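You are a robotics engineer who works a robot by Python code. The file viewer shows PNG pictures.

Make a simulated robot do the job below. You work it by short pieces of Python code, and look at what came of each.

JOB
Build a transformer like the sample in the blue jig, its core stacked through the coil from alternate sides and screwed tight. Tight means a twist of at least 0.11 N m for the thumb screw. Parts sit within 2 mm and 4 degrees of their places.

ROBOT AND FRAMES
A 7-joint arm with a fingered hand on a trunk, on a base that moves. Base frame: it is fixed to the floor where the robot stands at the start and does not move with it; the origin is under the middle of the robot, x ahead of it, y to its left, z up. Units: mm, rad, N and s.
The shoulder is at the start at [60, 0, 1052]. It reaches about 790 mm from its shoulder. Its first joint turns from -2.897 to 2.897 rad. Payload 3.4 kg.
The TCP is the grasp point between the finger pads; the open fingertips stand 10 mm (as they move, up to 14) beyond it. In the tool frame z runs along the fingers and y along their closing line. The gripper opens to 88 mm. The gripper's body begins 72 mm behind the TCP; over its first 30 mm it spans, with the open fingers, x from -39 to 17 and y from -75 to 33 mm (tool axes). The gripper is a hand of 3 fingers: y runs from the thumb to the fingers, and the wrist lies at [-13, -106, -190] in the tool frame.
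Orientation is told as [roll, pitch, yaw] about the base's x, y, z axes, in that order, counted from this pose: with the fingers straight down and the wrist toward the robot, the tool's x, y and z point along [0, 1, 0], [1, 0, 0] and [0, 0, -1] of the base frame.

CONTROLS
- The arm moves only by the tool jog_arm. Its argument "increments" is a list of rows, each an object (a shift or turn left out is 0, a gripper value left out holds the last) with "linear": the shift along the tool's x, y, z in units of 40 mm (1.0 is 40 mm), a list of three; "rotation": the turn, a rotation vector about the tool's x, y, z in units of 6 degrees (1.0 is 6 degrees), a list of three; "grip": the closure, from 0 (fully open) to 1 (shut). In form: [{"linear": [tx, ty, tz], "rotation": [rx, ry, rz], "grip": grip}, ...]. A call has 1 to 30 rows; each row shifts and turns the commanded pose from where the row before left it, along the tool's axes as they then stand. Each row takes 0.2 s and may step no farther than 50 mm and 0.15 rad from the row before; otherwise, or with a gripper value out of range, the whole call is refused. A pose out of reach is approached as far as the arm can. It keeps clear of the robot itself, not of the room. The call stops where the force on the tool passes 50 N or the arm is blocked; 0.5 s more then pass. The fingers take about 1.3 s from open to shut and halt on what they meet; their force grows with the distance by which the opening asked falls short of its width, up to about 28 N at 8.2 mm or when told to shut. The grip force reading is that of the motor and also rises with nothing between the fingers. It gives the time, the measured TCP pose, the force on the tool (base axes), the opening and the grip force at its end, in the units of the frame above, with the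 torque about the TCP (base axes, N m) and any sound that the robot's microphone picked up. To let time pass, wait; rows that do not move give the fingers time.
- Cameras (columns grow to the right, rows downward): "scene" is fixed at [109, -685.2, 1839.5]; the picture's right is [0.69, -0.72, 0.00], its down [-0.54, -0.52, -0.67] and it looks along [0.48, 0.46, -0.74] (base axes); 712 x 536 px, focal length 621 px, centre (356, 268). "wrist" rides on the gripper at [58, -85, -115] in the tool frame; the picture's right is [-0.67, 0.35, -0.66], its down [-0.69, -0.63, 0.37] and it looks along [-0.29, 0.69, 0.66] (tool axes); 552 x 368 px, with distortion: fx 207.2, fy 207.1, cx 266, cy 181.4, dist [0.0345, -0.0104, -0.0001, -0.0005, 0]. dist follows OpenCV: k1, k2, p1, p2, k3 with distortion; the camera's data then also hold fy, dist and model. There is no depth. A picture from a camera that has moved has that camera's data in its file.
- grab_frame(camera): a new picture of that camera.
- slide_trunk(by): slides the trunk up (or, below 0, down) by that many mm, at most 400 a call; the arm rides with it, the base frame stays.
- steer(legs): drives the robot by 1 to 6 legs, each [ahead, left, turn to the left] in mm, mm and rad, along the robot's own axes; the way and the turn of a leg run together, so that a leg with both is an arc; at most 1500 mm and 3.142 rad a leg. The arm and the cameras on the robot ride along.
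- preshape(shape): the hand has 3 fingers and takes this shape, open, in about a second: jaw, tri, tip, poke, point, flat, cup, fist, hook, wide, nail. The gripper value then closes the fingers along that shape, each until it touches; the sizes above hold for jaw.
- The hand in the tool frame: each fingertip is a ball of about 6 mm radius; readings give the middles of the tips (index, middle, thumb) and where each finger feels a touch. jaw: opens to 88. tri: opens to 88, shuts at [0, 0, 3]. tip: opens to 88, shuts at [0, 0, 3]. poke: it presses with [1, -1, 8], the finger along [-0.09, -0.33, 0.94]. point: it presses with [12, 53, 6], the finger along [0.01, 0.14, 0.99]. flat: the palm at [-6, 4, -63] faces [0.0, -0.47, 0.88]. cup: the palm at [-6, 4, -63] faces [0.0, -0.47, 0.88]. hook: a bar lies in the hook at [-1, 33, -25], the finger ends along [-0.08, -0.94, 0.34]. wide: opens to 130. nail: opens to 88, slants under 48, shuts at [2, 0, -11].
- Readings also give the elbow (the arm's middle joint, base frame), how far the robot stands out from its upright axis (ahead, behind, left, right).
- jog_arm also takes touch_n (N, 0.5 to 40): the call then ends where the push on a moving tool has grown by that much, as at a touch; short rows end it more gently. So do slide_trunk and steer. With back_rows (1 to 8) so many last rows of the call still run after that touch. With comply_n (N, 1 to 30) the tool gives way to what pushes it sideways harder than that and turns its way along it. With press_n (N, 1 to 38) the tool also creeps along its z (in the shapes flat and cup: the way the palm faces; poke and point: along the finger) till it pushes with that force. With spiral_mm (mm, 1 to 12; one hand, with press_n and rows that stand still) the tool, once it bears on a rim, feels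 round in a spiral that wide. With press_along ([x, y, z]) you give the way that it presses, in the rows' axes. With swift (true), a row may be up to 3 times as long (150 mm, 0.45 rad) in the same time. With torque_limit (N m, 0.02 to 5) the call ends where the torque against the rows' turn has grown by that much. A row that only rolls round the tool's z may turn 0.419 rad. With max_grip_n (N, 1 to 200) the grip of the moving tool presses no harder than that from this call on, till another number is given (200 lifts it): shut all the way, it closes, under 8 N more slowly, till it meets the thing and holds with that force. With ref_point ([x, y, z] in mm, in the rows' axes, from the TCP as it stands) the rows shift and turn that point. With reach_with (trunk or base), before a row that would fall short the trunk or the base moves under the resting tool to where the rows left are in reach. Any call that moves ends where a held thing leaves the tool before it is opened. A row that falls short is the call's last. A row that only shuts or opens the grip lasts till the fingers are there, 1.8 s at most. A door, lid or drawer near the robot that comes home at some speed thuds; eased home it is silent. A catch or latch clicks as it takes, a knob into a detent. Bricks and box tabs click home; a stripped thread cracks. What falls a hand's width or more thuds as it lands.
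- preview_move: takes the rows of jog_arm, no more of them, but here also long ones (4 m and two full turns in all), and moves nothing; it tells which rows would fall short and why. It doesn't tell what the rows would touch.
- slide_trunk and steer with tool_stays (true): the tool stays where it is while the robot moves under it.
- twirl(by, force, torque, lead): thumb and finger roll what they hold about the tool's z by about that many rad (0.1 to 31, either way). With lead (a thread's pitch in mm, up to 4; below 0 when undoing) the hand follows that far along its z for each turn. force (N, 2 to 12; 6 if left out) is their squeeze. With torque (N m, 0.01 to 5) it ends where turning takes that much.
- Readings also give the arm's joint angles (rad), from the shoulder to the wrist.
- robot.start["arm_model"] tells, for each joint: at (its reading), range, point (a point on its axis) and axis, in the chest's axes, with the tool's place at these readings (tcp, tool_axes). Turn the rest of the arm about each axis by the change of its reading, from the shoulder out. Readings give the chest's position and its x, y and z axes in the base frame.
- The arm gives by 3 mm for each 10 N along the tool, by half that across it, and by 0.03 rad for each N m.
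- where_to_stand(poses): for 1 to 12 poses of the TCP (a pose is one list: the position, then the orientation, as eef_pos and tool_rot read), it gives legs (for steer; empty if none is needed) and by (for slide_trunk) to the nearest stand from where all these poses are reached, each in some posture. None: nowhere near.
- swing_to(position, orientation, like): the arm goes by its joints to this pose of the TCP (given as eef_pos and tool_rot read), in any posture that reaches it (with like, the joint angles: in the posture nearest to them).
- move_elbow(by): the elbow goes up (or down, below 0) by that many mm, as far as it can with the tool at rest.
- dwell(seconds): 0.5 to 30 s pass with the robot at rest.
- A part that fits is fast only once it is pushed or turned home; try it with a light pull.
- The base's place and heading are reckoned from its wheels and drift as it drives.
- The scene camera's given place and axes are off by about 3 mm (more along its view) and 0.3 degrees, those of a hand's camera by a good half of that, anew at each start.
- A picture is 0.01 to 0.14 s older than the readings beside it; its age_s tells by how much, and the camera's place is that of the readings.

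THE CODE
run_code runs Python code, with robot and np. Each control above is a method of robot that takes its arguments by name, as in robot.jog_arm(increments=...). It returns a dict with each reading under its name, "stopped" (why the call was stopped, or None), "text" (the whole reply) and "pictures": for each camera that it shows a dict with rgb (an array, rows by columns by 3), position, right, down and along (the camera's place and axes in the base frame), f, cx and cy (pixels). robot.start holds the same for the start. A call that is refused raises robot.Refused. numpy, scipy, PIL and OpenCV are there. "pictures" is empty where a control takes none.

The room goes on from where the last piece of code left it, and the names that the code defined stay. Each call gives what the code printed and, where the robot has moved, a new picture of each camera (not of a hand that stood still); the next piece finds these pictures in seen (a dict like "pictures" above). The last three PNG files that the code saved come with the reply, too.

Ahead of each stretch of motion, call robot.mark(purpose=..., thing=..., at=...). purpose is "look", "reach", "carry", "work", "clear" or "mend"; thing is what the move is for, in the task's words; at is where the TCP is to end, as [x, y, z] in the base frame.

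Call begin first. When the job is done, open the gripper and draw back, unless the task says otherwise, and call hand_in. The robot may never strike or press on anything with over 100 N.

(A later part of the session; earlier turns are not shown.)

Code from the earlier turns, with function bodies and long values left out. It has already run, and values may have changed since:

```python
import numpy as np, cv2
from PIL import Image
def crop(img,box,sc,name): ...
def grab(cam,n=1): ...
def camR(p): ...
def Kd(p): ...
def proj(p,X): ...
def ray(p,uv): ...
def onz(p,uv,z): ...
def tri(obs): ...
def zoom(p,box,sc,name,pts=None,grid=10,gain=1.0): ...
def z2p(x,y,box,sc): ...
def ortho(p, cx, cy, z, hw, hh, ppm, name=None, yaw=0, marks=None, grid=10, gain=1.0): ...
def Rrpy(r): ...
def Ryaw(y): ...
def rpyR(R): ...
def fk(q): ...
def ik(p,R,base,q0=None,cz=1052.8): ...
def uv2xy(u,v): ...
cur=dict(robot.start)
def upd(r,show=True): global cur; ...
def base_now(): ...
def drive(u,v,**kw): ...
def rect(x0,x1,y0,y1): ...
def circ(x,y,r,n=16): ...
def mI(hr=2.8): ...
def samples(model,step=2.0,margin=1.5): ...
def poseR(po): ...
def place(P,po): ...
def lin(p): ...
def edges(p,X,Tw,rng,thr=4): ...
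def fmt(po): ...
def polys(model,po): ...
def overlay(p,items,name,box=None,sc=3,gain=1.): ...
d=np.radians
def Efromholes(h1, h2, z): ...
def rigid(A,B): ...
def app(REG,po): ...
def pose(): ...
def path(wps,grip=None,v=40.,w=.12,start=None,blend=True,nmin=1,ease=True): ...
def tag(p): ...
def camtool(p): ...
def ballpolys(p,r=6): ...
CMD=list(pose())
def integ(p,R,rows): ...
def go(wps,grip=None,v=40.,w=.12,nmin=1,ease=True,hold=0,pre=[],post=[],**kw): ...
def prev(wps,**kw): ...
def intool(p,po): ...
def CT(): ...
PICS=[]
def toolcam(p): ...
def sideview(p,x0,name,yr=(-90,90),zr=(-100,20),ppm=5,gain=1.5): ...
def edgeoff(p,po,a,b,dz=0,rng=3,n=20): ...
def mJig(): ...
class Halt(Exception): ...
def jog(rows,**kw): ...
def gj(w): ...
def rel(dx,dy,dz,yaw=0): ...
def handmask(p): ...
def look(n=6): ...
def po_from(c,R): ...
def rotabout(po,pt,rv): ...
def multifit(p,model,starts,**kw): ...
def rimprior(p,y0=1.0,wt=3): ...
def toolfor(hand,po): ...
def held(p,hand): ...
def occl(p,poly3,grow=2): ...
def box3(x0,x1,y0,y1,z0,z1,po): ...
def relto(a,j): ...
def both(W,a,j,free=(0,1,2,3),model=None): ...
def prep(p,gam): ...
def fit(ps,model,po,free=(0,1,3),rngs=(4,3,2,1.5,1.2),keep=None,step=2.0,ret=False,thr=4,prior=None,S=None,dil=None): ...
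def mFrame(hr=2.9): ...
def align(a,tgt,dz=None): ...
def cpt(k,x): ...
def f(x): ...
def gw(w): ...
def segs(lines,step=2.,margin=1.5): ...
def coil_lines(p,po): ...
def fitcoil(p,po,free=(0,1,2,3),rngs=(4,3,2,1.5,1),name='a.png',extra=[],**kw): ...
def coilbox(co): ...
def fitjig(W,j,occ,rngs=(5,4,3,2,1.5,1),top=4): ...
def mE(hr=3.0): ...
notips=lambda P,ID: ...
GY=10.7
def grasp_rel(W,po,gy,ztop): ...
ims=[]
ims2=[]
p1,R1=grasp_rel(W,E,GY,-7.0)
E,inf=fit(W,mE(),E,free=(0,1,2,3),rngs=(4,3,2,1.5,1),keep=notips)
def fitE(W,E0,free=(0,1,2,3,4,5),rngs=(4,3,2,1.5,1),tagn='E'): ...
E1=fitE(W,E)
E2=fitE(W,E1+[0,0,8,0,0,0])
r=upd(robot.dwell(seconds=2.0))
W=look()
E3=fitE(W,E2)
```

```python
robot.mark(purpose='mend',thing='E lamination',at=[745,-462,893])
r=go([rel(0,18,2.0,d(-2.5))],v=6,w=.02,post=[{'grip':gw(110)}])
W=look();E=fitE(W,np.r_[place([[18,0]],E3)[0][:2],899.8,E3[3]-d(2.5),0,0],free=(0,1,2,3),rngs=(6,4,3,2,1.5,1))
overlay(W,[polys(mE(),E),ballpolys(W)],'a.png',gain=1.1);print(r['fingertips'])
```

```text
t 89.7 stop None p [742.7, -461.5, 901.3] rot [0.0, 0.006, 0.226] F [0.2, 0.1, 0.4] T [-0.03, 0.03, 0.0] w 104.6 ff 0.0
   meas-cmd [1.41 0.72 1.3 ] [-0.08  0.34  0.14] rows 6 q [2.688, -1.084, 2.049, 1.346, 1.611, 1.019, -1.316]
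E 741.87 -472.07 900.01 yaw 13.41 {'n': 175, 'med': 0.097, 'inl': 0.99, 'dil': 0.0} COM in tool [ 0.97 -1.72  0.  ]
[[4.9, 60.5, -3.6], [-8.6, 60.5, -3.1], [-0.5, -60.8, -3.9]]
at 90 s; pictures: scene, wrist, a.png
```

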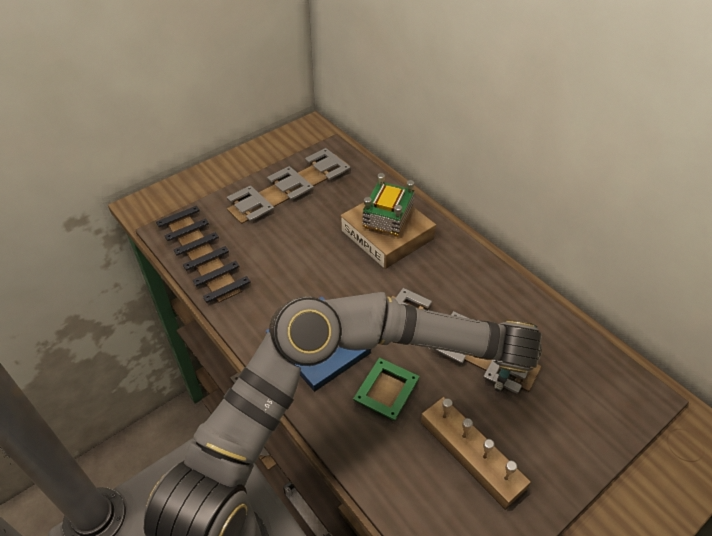

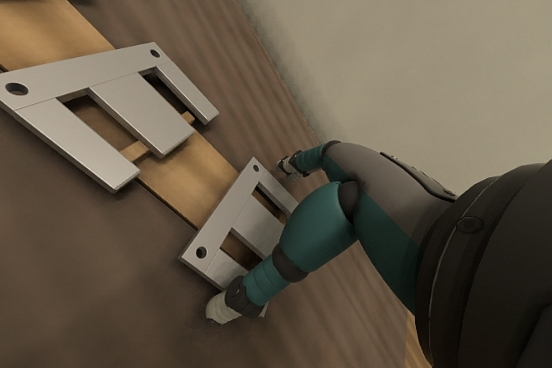

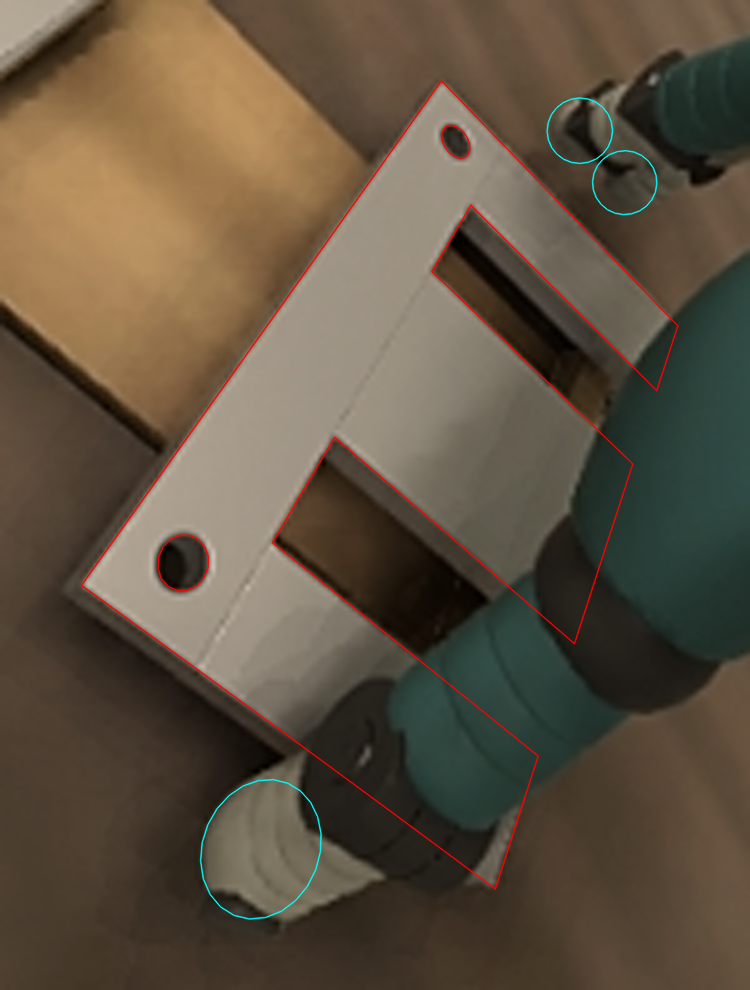

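```python
idx=[i for i,p in enumerate(PICS) if abs(p['tips'][0][1]-60)<2.5];print(idx,len(PICS))
ims=[cv2.resize(np.clip(PICS[i]['rgb'][130:200,265:345]*1.7,0,255).astype(np.uint8),None,fx=8,fy=8,interpolation=cv2.INTER_CUBIC) for i in (idx[-5],idx[-4],idx[-3],idx[-1])]
Image.fromarray(np.vstack([np.hstack(ims[:2]),np.hstack(ims[2:])])).save('a.png')
print(cur['text'])
S2=grab('scene',6);zoom(S2,(470,300,560,400),9,'b.png',gain=1.4)
```

```text
[7, 15, 19, 22, 23, 27] 28
time_s: 89.7
eef_pos: [742.7, -461.5, 901.3]
tool_rot: [0.0, 0.006, 0.226]
ft_force: [0.2, 0.1, 0.4]
wrist_torque: [-0.03, 0.03, 0.0]
gripper_width: 104.6
finger_force: 0.0
shape: wide
fingertips: [[4.9, 60.5, -3.6], [-8.6, 60.5, -3.1], [-0.5, -60.8, -3.9]]
joint angles: [2.688, -1.084, 2.049, 1.346, 1.611, 1.019, -1.316]
elbow: [417.1, -298.9, 1161.5]
joints allow a turn about the tool's z of: [1.92, -0.524]
trunk travel left (down, up): [-526.0, 64.0]
robot x, y, heading: [121.3, -335.0, -0.141]
stands out: [708.0, 261.0, 266.0, 269.0]
chest position: [120.6, -336.0, 1054.7]
chest axes: [[0.9908, -0.1351, -0.0001], [0.1351, 0.9908, -0.0003], [0.0001, 0.0003, 1.0]]
at 90 s; pictures: a.png, b.png
```

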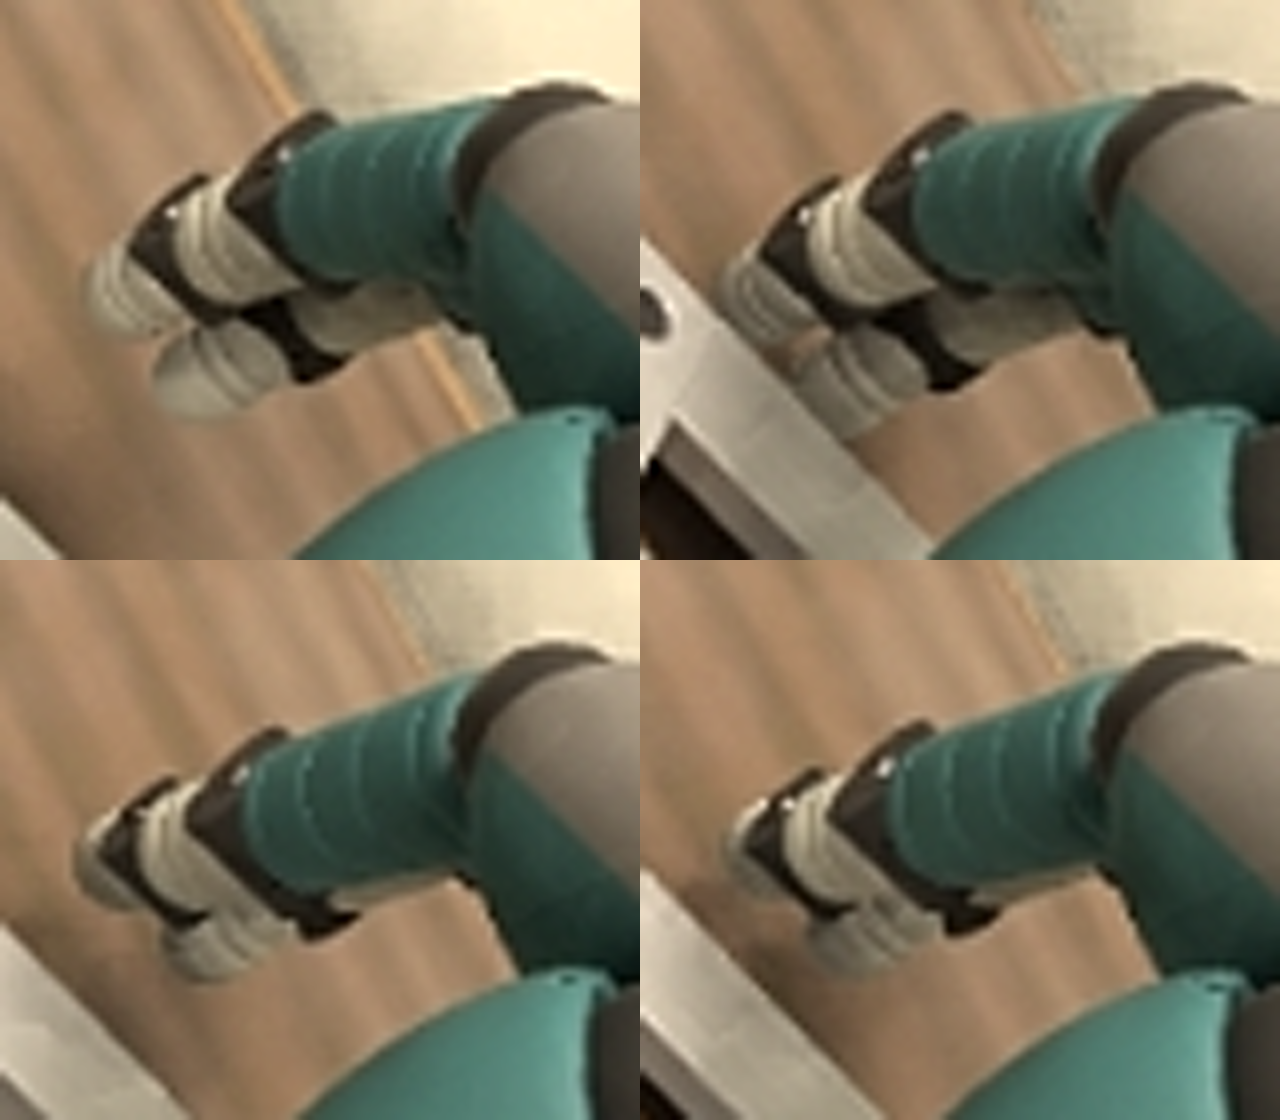

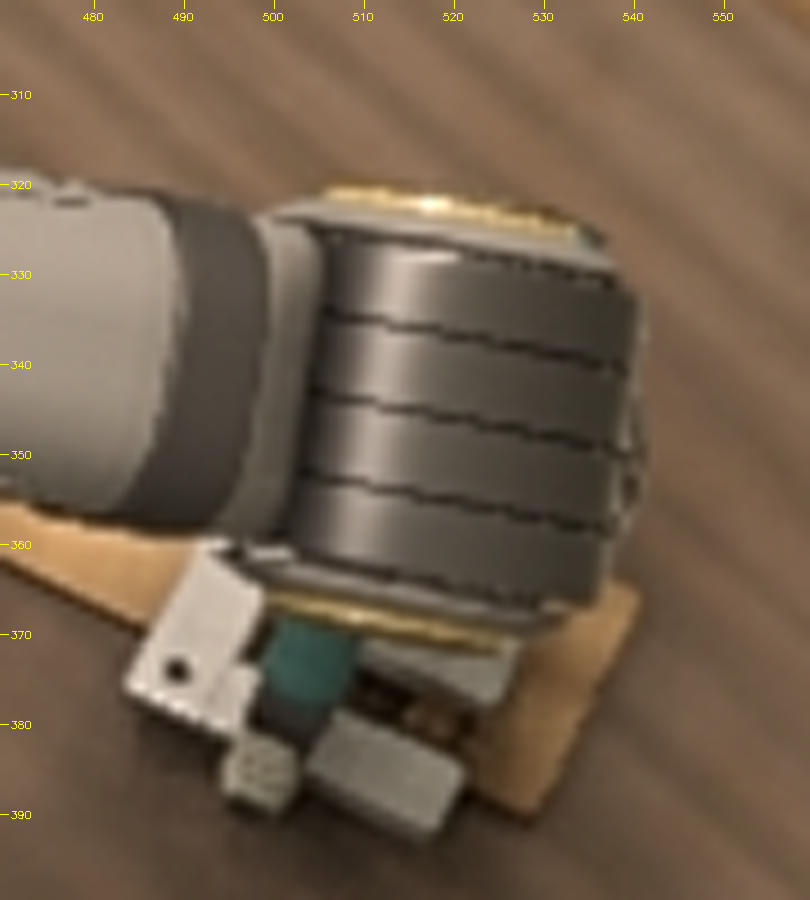

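```python
r=upd(robot.preshape(shape='wide'));print(r['fingertips'])
GY=10.0
r=go([grasp_rel(W,E,GY,-6.5)],v=3,grip=gw(107));print(r['fingertips'])
W=look();E=fitE(W,E,free=(0,1,2,3))
zoom(W,(180,125,345,335),5,'a.png',gain=1.4)
```

```text
t 90.6 stop None p [742.7, -461.5, 901.3] rot [0.0, 0.006, 0.226] F [-0.5, 0.1, 0.4] T [-0.04, 0.02, 0.01] w 130.0 ff 0.0
[[4.8, 71.0, -11.8], [-9.3, 70.9, -11.0], [-0.4, -71.3, -13.0]]
t 92.0 stop None p [740.5, -463.0, 892.8] rot [0.0, 0.006, 0.226] F [0.0, -0.3, -0.2] T [0.0, -0.01, -0.02] w 107.2 ff 0.1
   meas-cmd [ 0.95 -0.66 -0.7 ] [-0.08  0.33 -0.29] rows 4 q [2.686, -1.087, 2.056, 1.36, 1.625, 1.012, -1.335]
[[5.2, 56.3, -2.5], [-8.9, 58.7, -2.2], [0.3, -59.3, -4.0]]
E 742.23 -471.86 899.83 yaw 13.42 {'n': 156, 'med': 0.096, 'inl': 1.0, 'dil': 0.0} COM in tool [ 0.82  0.35 -6.33]
at 92 s; pictures: scene, wrist, a.png
```

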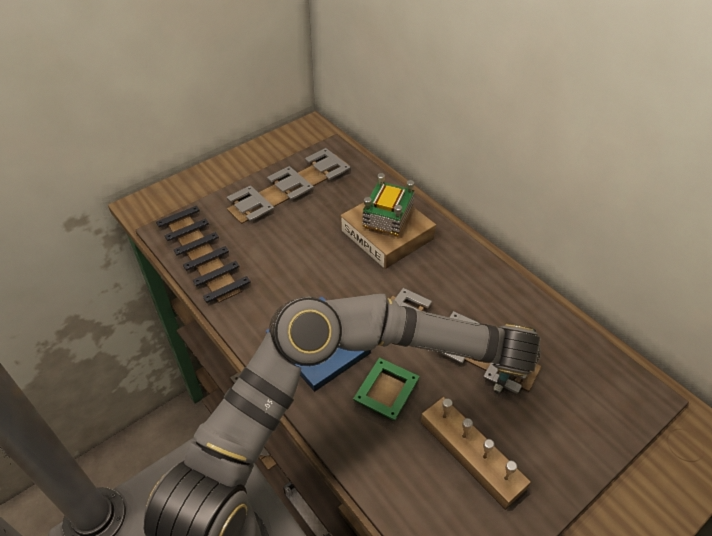

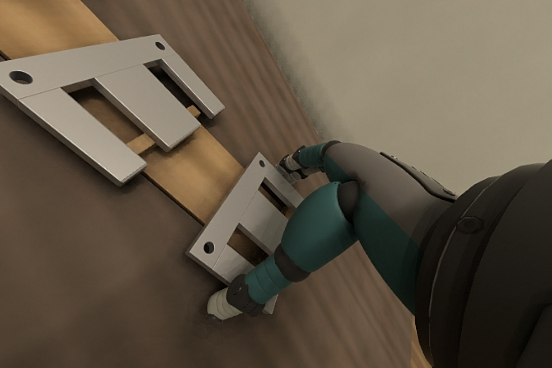

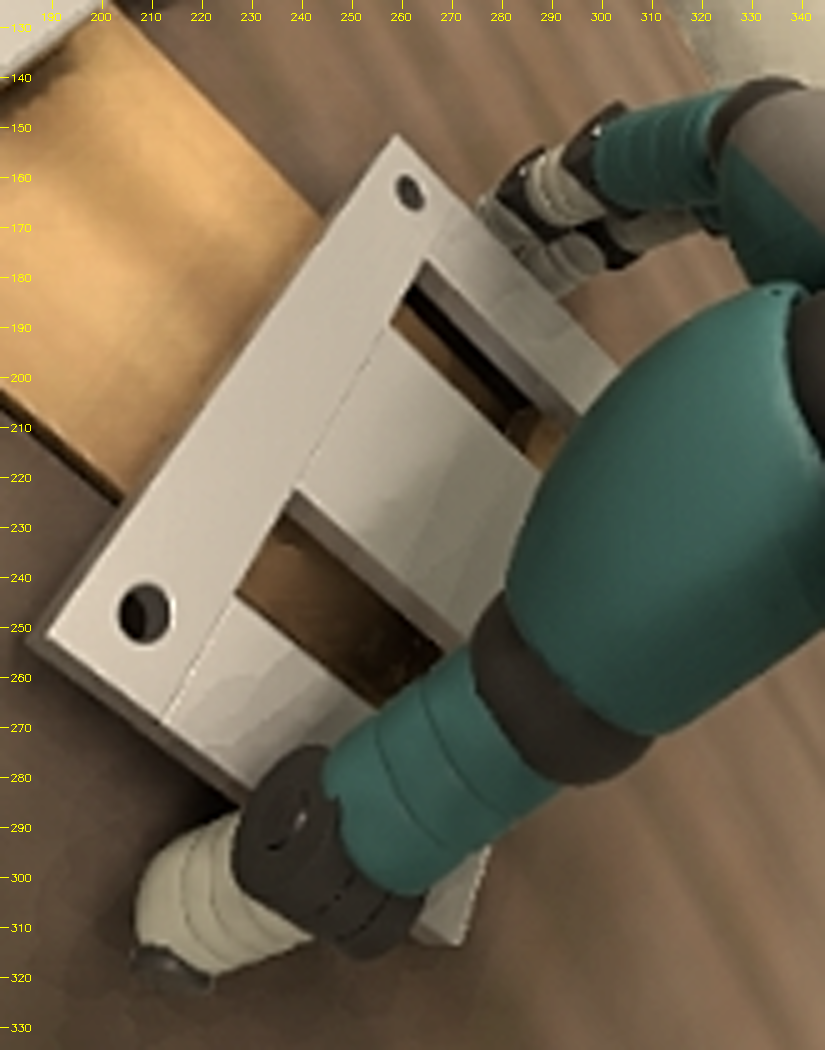

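```python
r=jog([{'grip':gw(84)},{},{}],max_grip_n=11.5);print(r['fingertips'],r.get('touch'),r.get('mean force'))
W=look();E1=fitE(W,E)
if all(t is not None for t in r.get('touch',[None])) and r['finger_force']>10:
    robot.mark(purpose='carry',thing='E lamination',at=[543,-139,915])
    r=go([rel(0,0,-9)],v=5,hold=3);print(r['fingertips'],r.get('touch'),r.get('mean force'))
    W=look();E2=fitE(W,E1+[0,0,8,0,0,0])
    r=upd(robot.dwell(seconds=1.5));print(r['fingertips'],r.get('touch'))
    W=look();E3=fitE(W,E2)
zoom(W,(180,125,345,335),5,'a.png',gain=1.4)
```

```text
t 93.4 stop None p [740.5, -461.4, 895.5] rot [0.001, -0.002, 0.225] F [2.2, 0.4, 5.3] T [0.08, -0.1, -0.03] w 90.3 ff 11.4
   meas-cmd [0.95 0.94 2.  ] [ 0.08 -0.1  -0.34] rows 3 q [2.686, -1.084, 2.056, 1.361, 1.627, 1.012, -1.335]
[[5.1, 53.0, 1.0], [-9.3, 50.7, 3.1], [-1.4, -55.4, -0.3]] [[5.2, 47.0, -4.2], [-8.4, 47.2, 1.9], [0.1, -48.9, -4.8]] [0.55, 0.19, 3.04]
E 741.27 -472.33 897.54 yaw 13.34 tilt 0.46 0.22 {'n': 153, 'med': 0.082, 'inl': 0.99, 'dil': 0.0} COM in tool [ 0.58 -0.63 -4.13]
t 95.4 stop None p [741.2, -462.5, 902.3] rot [0.0, 0.003, 0.227] F [1.5, -0.3, 0.8] T [0.0, 0.0, -0.03] w 90.9 ff 2.5
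   meas-cmd [ 1.65 -0.16 -0.2 ] [-0.04  0.17 -0.23] rows 7 q [2.683, -1.073, 2.044, 1.36, 1.611, 1.023, -1.323]
[[5.1, 53.0, 1.2], [-9.4, 52.5, 1.5], [-0.1, -53.2, -0.9]] [[5.0, 47.6, 1.2], [-9.3, 48.3, 1.8], [0.7, -48.1, 2.6]] [-0.14, -0.12, -1.51]
E 742.28 -471.77 899.55 yaw 13.37 tilt 0.29 -0.34 {'n': 163, 'med': 0.08, 'inl': 0.98, 'dil': 0.0} COM in tool [0.9  0.47 2.91]
t 96.9 stop None p [741.5, -463.4, 903.5] rot [0.0, 0.007, 0.227] F [0.5, 0.9, 3.4] T [-0.01, 0.08, 0.0] w 88.7 ff 4.7
[[4.9, 50.7, 2.5], [-8.8, 52.4, 3.1], [-0.4, -51.6, 0.5]] [[4.4, 46.8, 2.9], [-8.9, 46.8, 2.9], [-0.7, -48.6, 5.0]]
E 742.25 -471.88 898.08 yaw 13.40 tilt 0.56 -0.61 {'n': 162, 'med': 0.085, 'inl': 1.0, 'dil': 0.0} COM in tool [0.8  0.43 4.34]
at 97 s; pictures: scene, wrist, a.png
```

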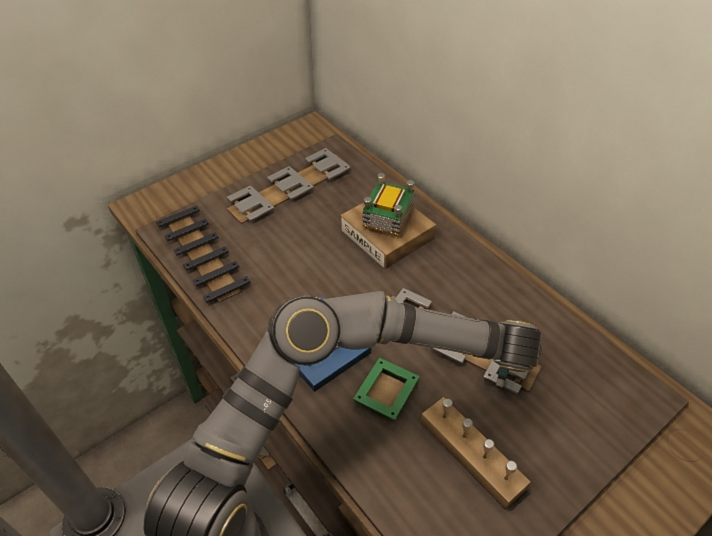

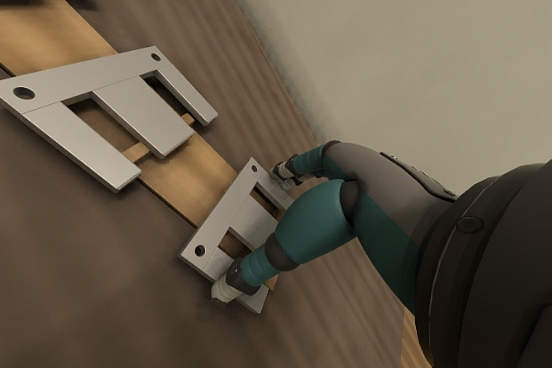

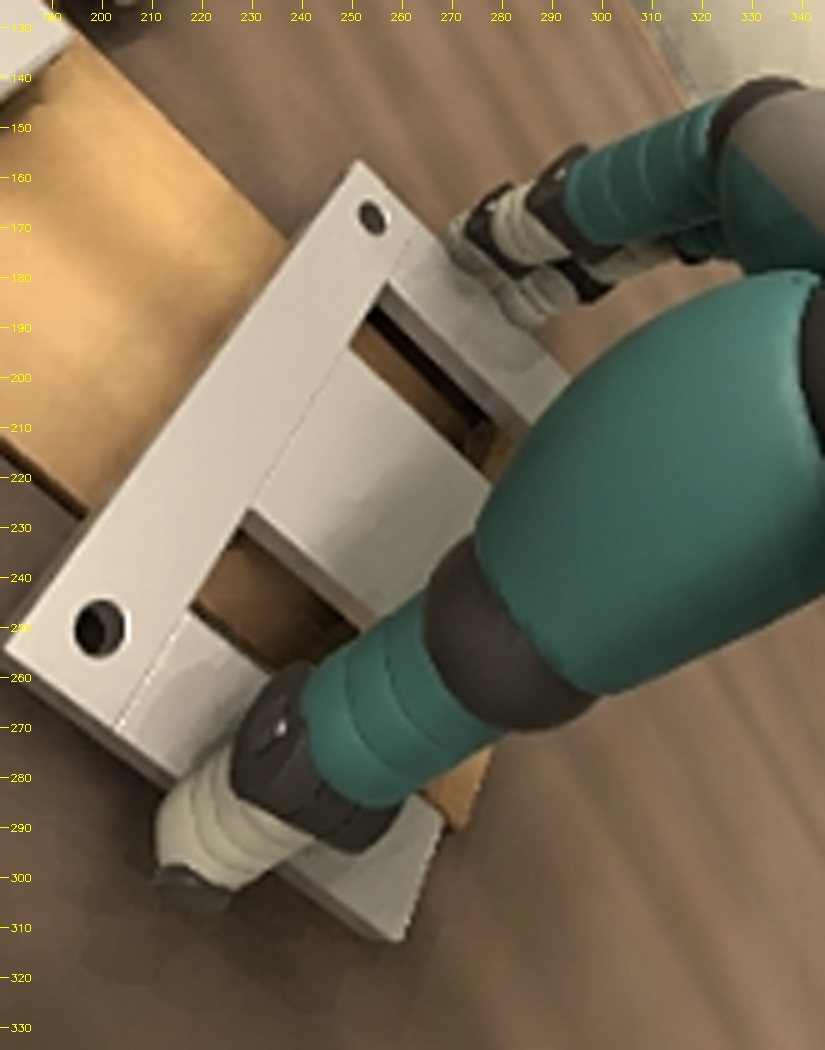

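```python
robot.mark(purpose='mend',thing='E lamination',at=[756,-456,898])
def graspS(W,po,gy,ztop,yoff=17.):
    c=W['tR'].T@(place([[0,gy]],po)[0]-W['tp']);ty=np.arctan2(W['tR'][1,1],W['tR'][0,1]);dy=(po[3]-ty+np.pi/2)%np.pi-np.pi/2
    return rel(c[0],c[1]+yoff,c[2]-ztop,dy)
GY=13.7
p1,R1=graspS(W,E3,GY,-1.5)
r=go([(p1+[0,0,17],R1)],pre=[{'grip':gw(104)},{'linear':[0,0,-.25]}],v=8,grip=(gw(66),1),hold=1,max_grip_n=200);print(r['fingertips'])
W=look();E=fitE(W,E3,free=(0,1,2,3))
overlay(W,[polys(mE(),E),ballpolys(W)],'a.png',gain=1.2)
```

```text
t 99.8 stop None p [757.4, -454.1, 913.4] rot [-0.001, 0.005, 0.234] F [-0.5, -0.2, -0.4] T [-0.02, -0.02, -0.01] w 65.8 ff 0.0
   meas-cmd [ 1.77  0.56 -0.28] [-0.12  0.27 -0.25] rows 7 q [2.7, -1.098, 2.035, 1.255, 1.581, 1.04, -1.237]
[[4.9, 38.7, 3.0], [-9.2, 38.8, 2.8], [0.5, -40.5, 3.1]]
E 741.68 -472.49 899.18 yaw 13.48 tilt 0.56 -0.61 {'n': 199, 'med': 0.096, 'inl': 0.97, 'dil': 0.0} COM in tool [ -3.4  -17.64  14.53]
at 100 s; pictures: scene, wrist, a.png
```

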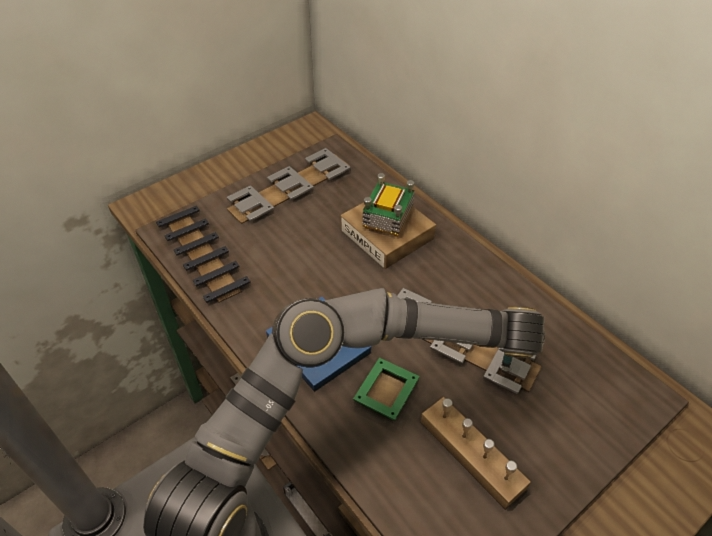

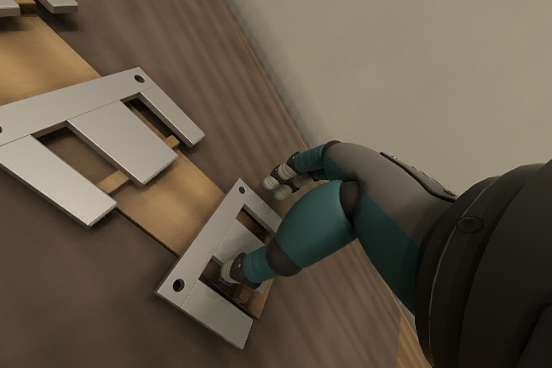

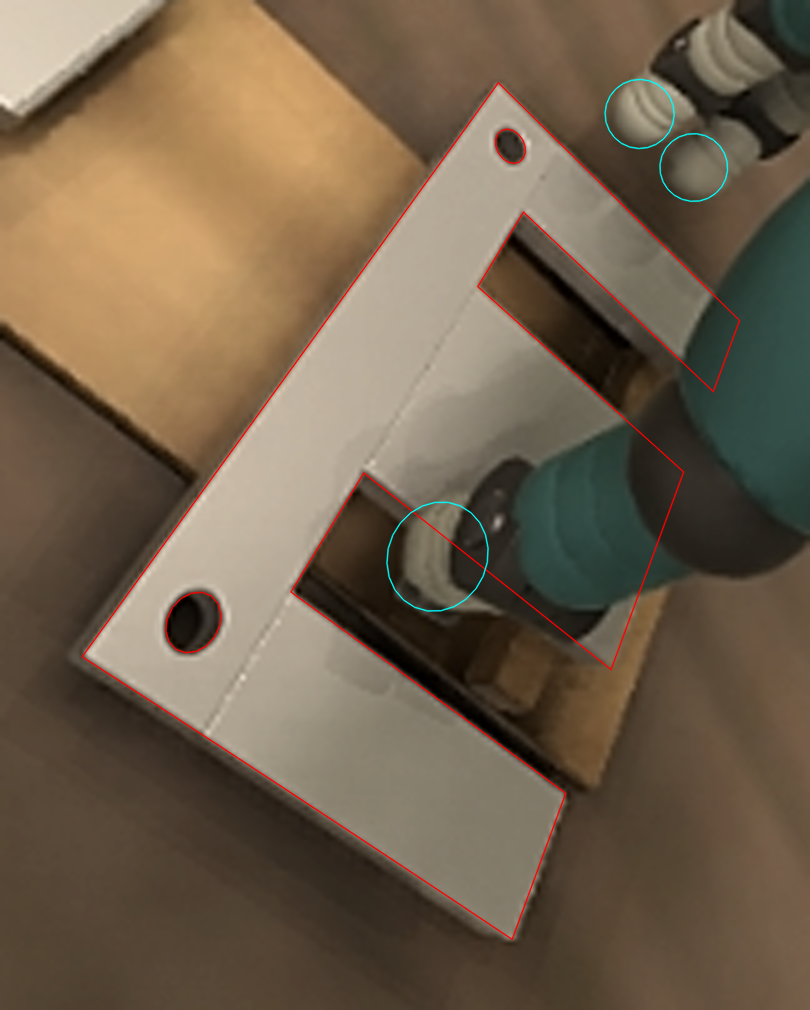

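```python
def flat(po): return np.r_[po[:4],0,0]
E=fitE(W,flat(E),free=(0,1,2,3))
r=go([graspS(W,E,GY,-2.0)],v=5,touch_n=4)
W=look();E=fitE(W,E,free=(0,1,2,3))
if not r['stopped']:
    r=jog([{'grip':gw(54)},{},{}]);print(r['fingertips'],r.get('touch'),r.get('mean force'))
    W=look();E1=fitE(W,E)
    robot.mark(purpose='carry',thing='E lamination',at=[559,-143,915])
    r=go([rel(0,0,-10)],v=5,hold=3);print(r['fingertips'],r.get('touch'),r.get('mean force'))
    W=look();E2=fitE(W,E1+[0,0,8,0,0,0])
    r=upd(robot.dwell(seconds=1.5));print(r['fingertips'],r.get('touch'))
    W=look();E3=fitE(W,E2)
zoom(W,(150,125,345,360),5,'a.png',gain=1.4)
```

```text
E 741.33 -472.42 900.05 yaw 13.28 {'n': 198, 'med': 0.08, 'inl': 0.99, 'dil': 0.0} COM in tool [ -3.25 -17.93  13.73]
t 101.1 stop None p [755.3, -455.3, 897.3] rot [-0.001, 0.005, 0.234] F [-0.5, 0.6, 0.2] T [0.01, 0.02, 0.01] w 66.8 ff 0.1
   meas-cmd [ 0.5  -0.18 -0.65] [-0.12  0.27 -0.11] rows 5 q [2.704, -1.117, 2.054, 1.272, 1.607, 1.019, -1.271]
E 741.93 -472.03 900.05 yaw 13.32 {'n': 163, 'med': 0.085, 'inl': 0.98, 'dil': 0.0} COM in tool [ -2.75 -16.43  -2.02]
t 102.8 stop None p [755.1, -455.3, 897.1] rot [-0.001, 0.005, 0.234] F [0.8, -0.8, 0.2] T [0.02, 0.0, -0.03] w 57.8 ff 17.0
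   meas-cmd [ 0.3  -0.18 -0.85] [-0.12  0.27 -0.11] rows 3 q [2.702, -1.115, 2.054, 1.274, 1.607, 1.018, -1.272]
[[5.0, 33.7, 4.0], [-9.1, 35.4, 2.8], [-0.4, -35.5, 3.0]] [[4.8, 31.7, 4.3], [-8.8, 31.0, 3.3], [0.4, -33.1, 3.3]] [-0.35, -0.36, 0.12]
E 742.08 -471.94 900.54 yaw 13.22 tilt 0.10 0.42 {'n': 165, 'med': 0.079, 'inl': 0.96, 'dil': 0.0} COM in tool [ -2.71 -16.25  -2.55]
t 104.8 stop None p [755.1, -456.7, 907.3] rot [-0.001, 0.003, 0.234] F [0.0, -1.2, -2.0] T [0.02, 0.01, 0.02] w 59.6 ff 19.3
   meas-cmd [ 0.3  -1.58 -0.65] [-0.1   0.15 -0.11] rows 7 q [2.7, -1.101, 2.042, 1.271, 1.593, 1.031, -1.257]
[[5.0, 33.7, 4.0], [-9.1, 35.4, 2.8], [-0.4, -35.5, 3.0]] [[4.9, 30.9, 3.5], [-9.4, 30.4, 3.5], [0.2, -33.3, 2.9]] [-0.4, -0.08, -2.03]
E 742.11 -472.08 909.79 yaw 13.24 tilt 1.48 0.41 {'n': 165, 'med': 0.075, 'inl': 0.96, 'dil': 0.0} COM in tool [ -2.85 -16.25  -2.06]
t 106.3 stop None p [755.1, -456.7, 907.3] rot [-0.001, 0.003, 0.234] F [-0.2, -0.3, -1.7] T [0.01, -0.06, -0.03] w 58.3 ff 14.9
[[5.0, 34.8, 3.4], [-9.1, 35.4, 2.8], [-0.4, -35.5, 3.0]] [[4.6, 30.5, 2.7], [-9.2, 31.4, 3.7], [-0.2, -32.8, 2.9]]
E 742.10 -471.90 909.59 yaw 13.04 tilt 2.28 0.42 {'n': 167, 'med': 0.075, 'inl': 0.96, 'dil': 0.0} COM in tool [ -2.68 -16.18  -2.01]
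at 106 s; pictures: scene, wrist, a.png
```

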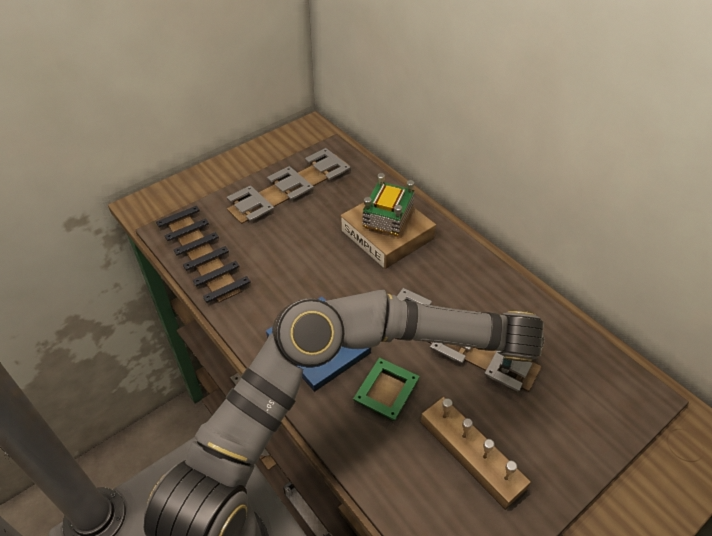

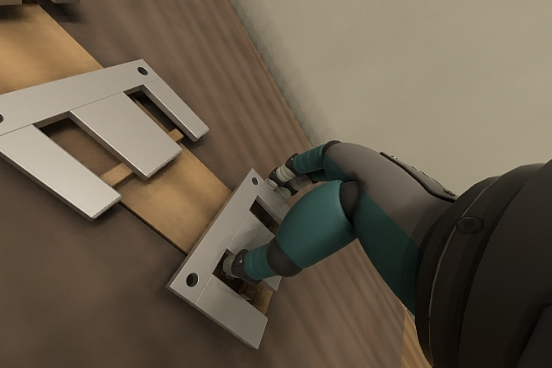

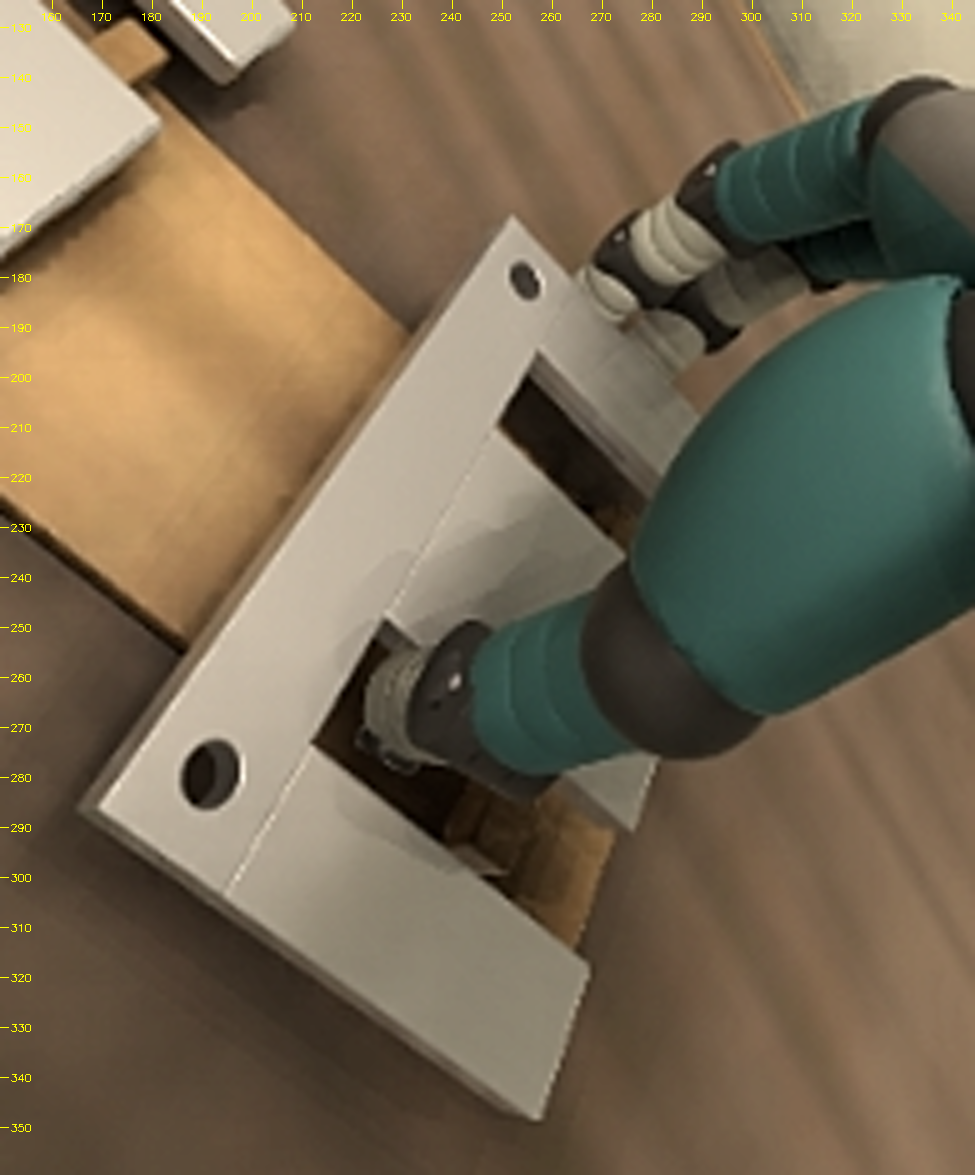

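```python
def jl(j,x,y,z,yaw=0,tilt=(0,0)):
    return np.r_[place([[x,y,z]],j)[0],j[3]+yaw,tilt[0],tilt[1]]
def relE(a,j,side=1):
    v=poseR(j).T@(a[:3]-j[:3]);R=poseR(j).T@poseR(a);tip=poseR(j).T@(place([[0,-24,-5]],a)[0]-j[:3]);back=poseR(j).T@(place([[0,40,-5]],a)[0]-j[:3])
    return 'dx %.2f dy %.2f dz %.2f dyaw %.2f | roll(x) %.2f pitch(y) %.2f | tip %s back %s'%(*v,np.degrees((a[3]-j[3]+np.pi/2)%np.pi-np.pi/2),np.degrees(np.arcsin(-R[1,2])),np.degrees(np.arcsin(R[0,2])),tip.round(1),back.round(1))
HE=intool(W,E3)
JN=np.array([538.3,-178.0,904.5,d(-7.0),0,0])
t1,R1=toolfor(HE,jl(JN,0,54,20));t0,_=toolfor(HE,jl(JN,10,72,26));tm,_=toolfor(HE,jl(JN,110,55,32))
wps=[([CMD[0][0]-5,CMD[0][1]+5,938],CMD[1],20),(tm,R1,50),(t0,R1,15),(t1,R1)]
prev(wps,v=35)
r=go(wps,v=35,hold=1);print(r['fingertips'],r.get('touch'))
W=look();Eh=fitE(W,held(W,HE),rngs=(5,4,3,2,1.5,1))
def coilat(j): return jl(j,0,0,-9.2)
def Ebox(a): return box3(-48,48,-24,40,-5,0,a)
j,inf=fitjig(W,JN,[coilbox(coilat(JN)),Ebox(Eh)]);print(fmt(j),inf)
co,inf=fitcoil(occl(W,[Ebox(Eh)]),coilat(j),name=None,keep=lambda P,ID:P[:,2]>15,rngs=(3,2,1.5,1));print('coil',relto(co,j),inf)
print(relE(Eh,j))
overlay(W,[polys(mE(),Eh),polys(mJig()[:1],j)+[place(l,co) for l in coil_lines(W,co)]],'a.png',gain=1.2)
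```

```text
every row is in reach
fingertips at the last pose, as now bent (base frame): [[600.0, -113.0, 919.0], [598.0, -127.0, 920.0], [528.0, -110.0, 920.0]]
t 110.3 stop None p [564.8, -114.1, 922.7] rot [-0.044, 0.012, -0.119] F [-0.6, -1.0, -2.3] T [-0.02, -0.02, -0.01] w 57.7 ff 12.3
   meas-cmd [ 2.26 -1.03  0.41] [-0.13  0.38 -0.2 ] rows 16 q [1.176, -1.166, 1.588, 1.979, 1.143, 0.764, 0.019]
[[5.0, 34.8, 3.4], [-9.1, 35.4, 2.8], [-0.4, -35.5, 3.0]] [[5.0, 31.5, 2.9], [-9.0, 30.7, 3.7], [0.1, -32.9, 1.7]]
E 544.81 -124.36 924.61 yaw -7.15 tilt 0.44 0.27 {'n': 167, 'med': 0.091, 'inl': 0.96, 'dil': 0.0} COM in tool [ -2.73 -16.23  -2.09]
452.40 -1045.98 -1149.78 yaw -6.60 {'n': 140, 'med': 0.093, 'inl': 1.0, 'dil': 0.0}
numpy/_core/fromnumeric.py:3860: RuntimeWarning: Mean of empty slice.
  return _methods._mean(a, axis=axis, dtype=dtype,
numpy/_core/_methods.py:144: RuntimeWarning: invalid value encountered in scalar divide
  ret = ret.dtype.type(ret / rcount)
coil dx 0.00 dy 0.00 dz -9.20 dyaw 0.00 tilt 0.00 0.00 {'n': 0, 'med': nan, 'inl': nan, 'dil': 0.0}
dx -14.14 dy 926.13 dz 2074.39 dyaw -0.55 | roll(x) 0.40 pitch(y) 0.32 | tip [ -14.4  902.2 2069.2] back [ -13.8  966.2 2069.7]
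at 110 s; pictures: scene, wrist, a.png
```

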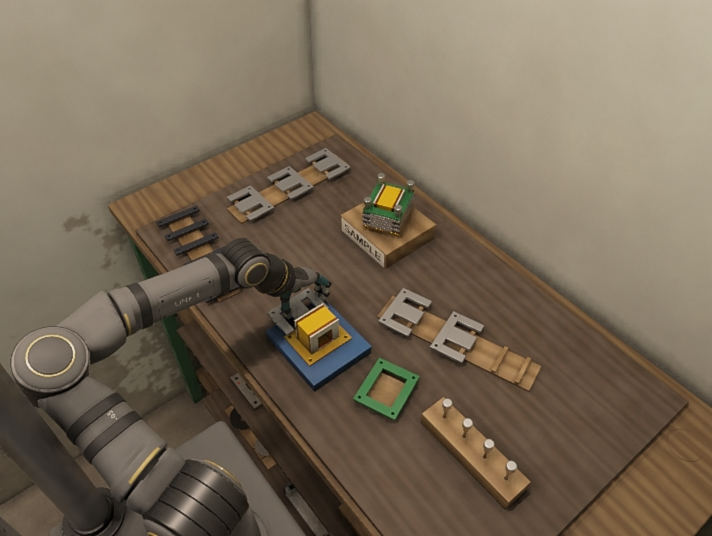

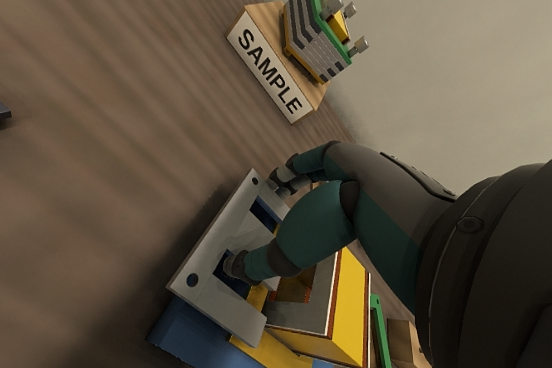

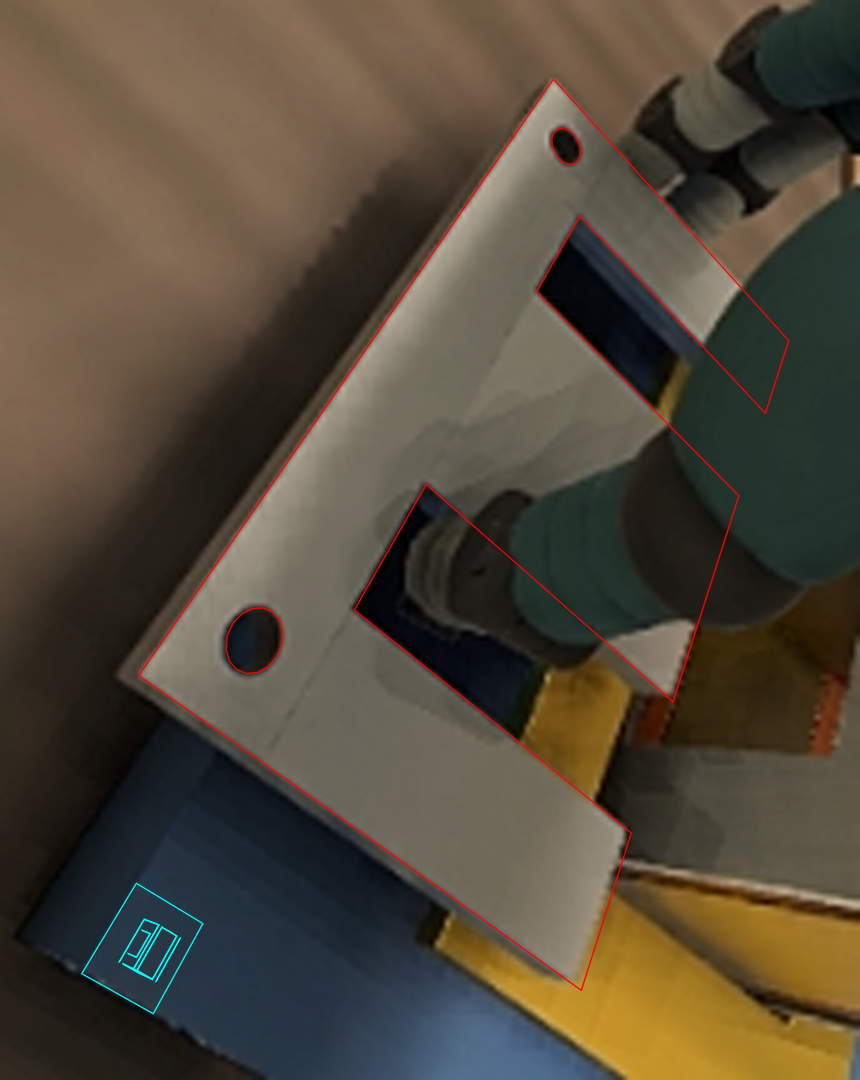

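```python
def L2(model,z=0):
    P,T_,ID=samples(model,2.0);P=P.copy();P[:,2]=z;return P,T_,ID
BOX={'jig':[(-65,65,-75,75,-20,0)],'frame':[(-48,48,24.5,40,-4,0),(-48,48,-40,-24.5,-4,0),(-48,-32,-40,40,-4,0),(32,48,-40,40,-4,0)],
'green':[(-48,48,24.5,40,-5,0),(-48,48,-40,-24.5,-5,0),(-48,-32,-40,40,-5,0),(32,48,-40,40,-5,0)],
'E':[(-48,48,24,40,-5,0),(-48,-32,-24,40,-5,0),(-16,16,-24,40,-5,0),(32,48,-24,40,-5,0)],'I':[(-48,48,-8,8,-5,0)],
'coil':[(-30.5,-16.75,-23.5,23.5,0,63.3),(16.75,30.5,-23.5,23.5,0,63.3),(-30.5,30.5,-23.5,23.5,0,13),(-30.5,30.5,-23.5,23.5,51,63.3)]}
def blocked(C,X,solids,shr=.35):
    b=np.zeros(len(X),bool)
    for kind,po in solids:
        R=poseR(po);c=R.T@(C-po[:3]);x=(X-po[:3])@R;dv=x-c;dv[np.abs(dv)<1e-9]=1e-9
        for bx in BOX[kind]:
            lo=np.array(bx[0::2])+shr;hi=np.array(bx[1::2])-shr;t0=(lo-c)/dv;t1=(hi-c)/dv
            tn=np.minimum(t0,t1).max(1);tf=np.maximum(t0,t1).min(1);b|=(tn<tf)&(tn<1)&(tf>0)
    return b
def comp(j,r_): return po_from(place([r_[:3]],j)[0],poseR(j)@poseR(r_))
def inv(j,a): return po_from(poseR(j).T@(a[:3]-j[:3]),poseR(j).T@poseR(a))
def partS(kind,p,po):
    if kind=='jig': return L2(mJig()[:1])
    if kind in('frame','green'): return L2(mFrame())
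    if kind=='E':
        P,T_,ID=L2(mE());m=P[:,1]>-21;return P[m],T_[m],ID[m]
    if kind=='I': return L2(mI(3.0))
    if kind=='coil': return segs(coil_lines(p,po))
def visS(kind,p,po,others,marg=1.2):
    P,T_,ID=partS(kind,p,po);X=place(P,po);m=~blocked(p['position'],X,[(kind,po)]+others)
    if others: m&=~blocked(p['position'],X,[o for o in others if o[0]!='jig' and o[1][2]+(64 if o[0]=='coil' else 0)>po[2]+1 and not(kind=='coil' and o[0]=='frame')],shr=-marg*.5)
    return P[m],T_[m],ID[m]
ASM={'jig':('jig',np.zeros(6)),'brass':('frame',np.array([-.25,.15,4,0,0,0.])),'coil':('coil',np.array([-.3,-.2,-9.2,0,0,0.]))}
def solids(j,skip=()): return [(k,comp(j,r_)) for n,(k,r_) in ASM.items() if n not in skip]
def fitasm(p,j0,extra=[],rngs=(5,4,3,2,1.5,1),use=None,wt=.15):
    j=flat(j0)
    for rr in (rngs[:3],rngs[3:]):
        if not len(rr): continue
        Ps=[];Ts=[]
        for n,(k,r_) in ASM.items():
            if use is not None and n not in use: continue
            P,T_,ID=visS(k,p,comp(j,r_),solids(j,(n,))+extra);Ps.append(place(P,r_));Ts.append(T_@poseR(r_).T)
        P=np.vstack(Ps);S_=(P,np.vstack(Ts),np.zeros((len(P),2),int))
        j,inf=fit(p,None,j,free=(0,1,2,3),rngs=rr,S=S_,prior=lambda q:np.r_[wt*(q[:3]-j0[:3]),wt*100*(q[3]-j0[3])])
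    inf['X']=place(P,j);return j,inf
def fitpart(p,kind,po,others,free=(0,1,3),rngs=(3,2,1.5,1),wt=.15):
    q0=np.array(po,float);q,inf=fit(p,None,q0,free=free,rngs=rngs,S=visS(kind,p,q0,others),prior=lambda q:np.r_[wt*(q[:3]-q0[:3]),wt*60*(q[3:]-q0[3:])])
    inf['X']=place(visS(kind,p,q,others)[0],q);return q,inf
def dots(p,sets,name,gain=1.2,box=None):
    H,Wd=p['rgb'].shape[:2];uvs=[proj(p,X) for X in sets];uv=np.vstack(uvs);uv=uv[(uv[:,0]>0)&(uv[:,0]<min(Wd,430))&(uv[:,1]>0)&(uv[:,1]<H)]
    if box is None: box=(max(0,int(uv[:,0].min()-10)),max(0,int(uv[:,1].min()-10)),min(Wd,int(uv[:,0].max()+10)),min(H,int(uv[:,1].max()+10)))
    x0,y0,x1,y1=box;sc=max(2,min(9,int(1150/max(x1-x0,y1-y0))))
    c=cv2.resize(np.clip(p['rgb'][y0:y1,x0:x1]*float(gain),0,255).astype(np.uint8),None,fx=sc,fy=sc,interpolation=cv2.INTER_CUBIC)
    for k,u in enumerate(uvs):
        for a_ in u:
            if 0<=a_[0]<Wd-1 and 0<=a_[1]<H-1 and not('mask' in p and p['mask'][int(round(a_[1])),int(round(a_[0]))]):
                cv2.circle(c,tuple(np.round(((a_-[x0,y0]+.5)*sc-.5)*16).astype(int)),22,[(255,0,0),(0,255,255),(255,0,255),(0,255,0)][k%4],-1,cv2.LINE_AA,4)
    Image.fromarray(c).save(name)
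def si(inf): return {k:v for k,v in inf.items() if k in('n','med','inl')}
j,inf=fitasm(W,JN+[-1.5,.7,0,0,0,0],[('E',Eh)]);print(fmt(j),si(inf))
co,inf2=fitpart(W,'coil',comp(j,ASM['coil'][1]),solids(j,('coil',))+[('E',Eh)]);print('coil',relto(co,j),si(inf2))
print(relE(Eh,j))
dots(W,[inf['X'],place(visS('E',W,Eh,[])[0],Eh)],'a.png',gain=1.4)
```

```text
536.65 -177.49 905.74 yaw -6.86 {'n': 236, 'med': 0.246, 'inl': 0.75}
coil dx -0.25 dy -0.28 dz -9.20 dyaw -0.07 tilt 0.00 0.00 {'n': 167, 'med': 0.22, 'inl': 0.83}
dx 1.75 dy 53.72 dz 18.87 dyaw -0.29 | roll(x) 0.40 pitch(y) 0.32 | tip [ 1.6 29.8 13.7] back [ 1.9 93.8 14.1]
at 110 s; pictures: a.png
```

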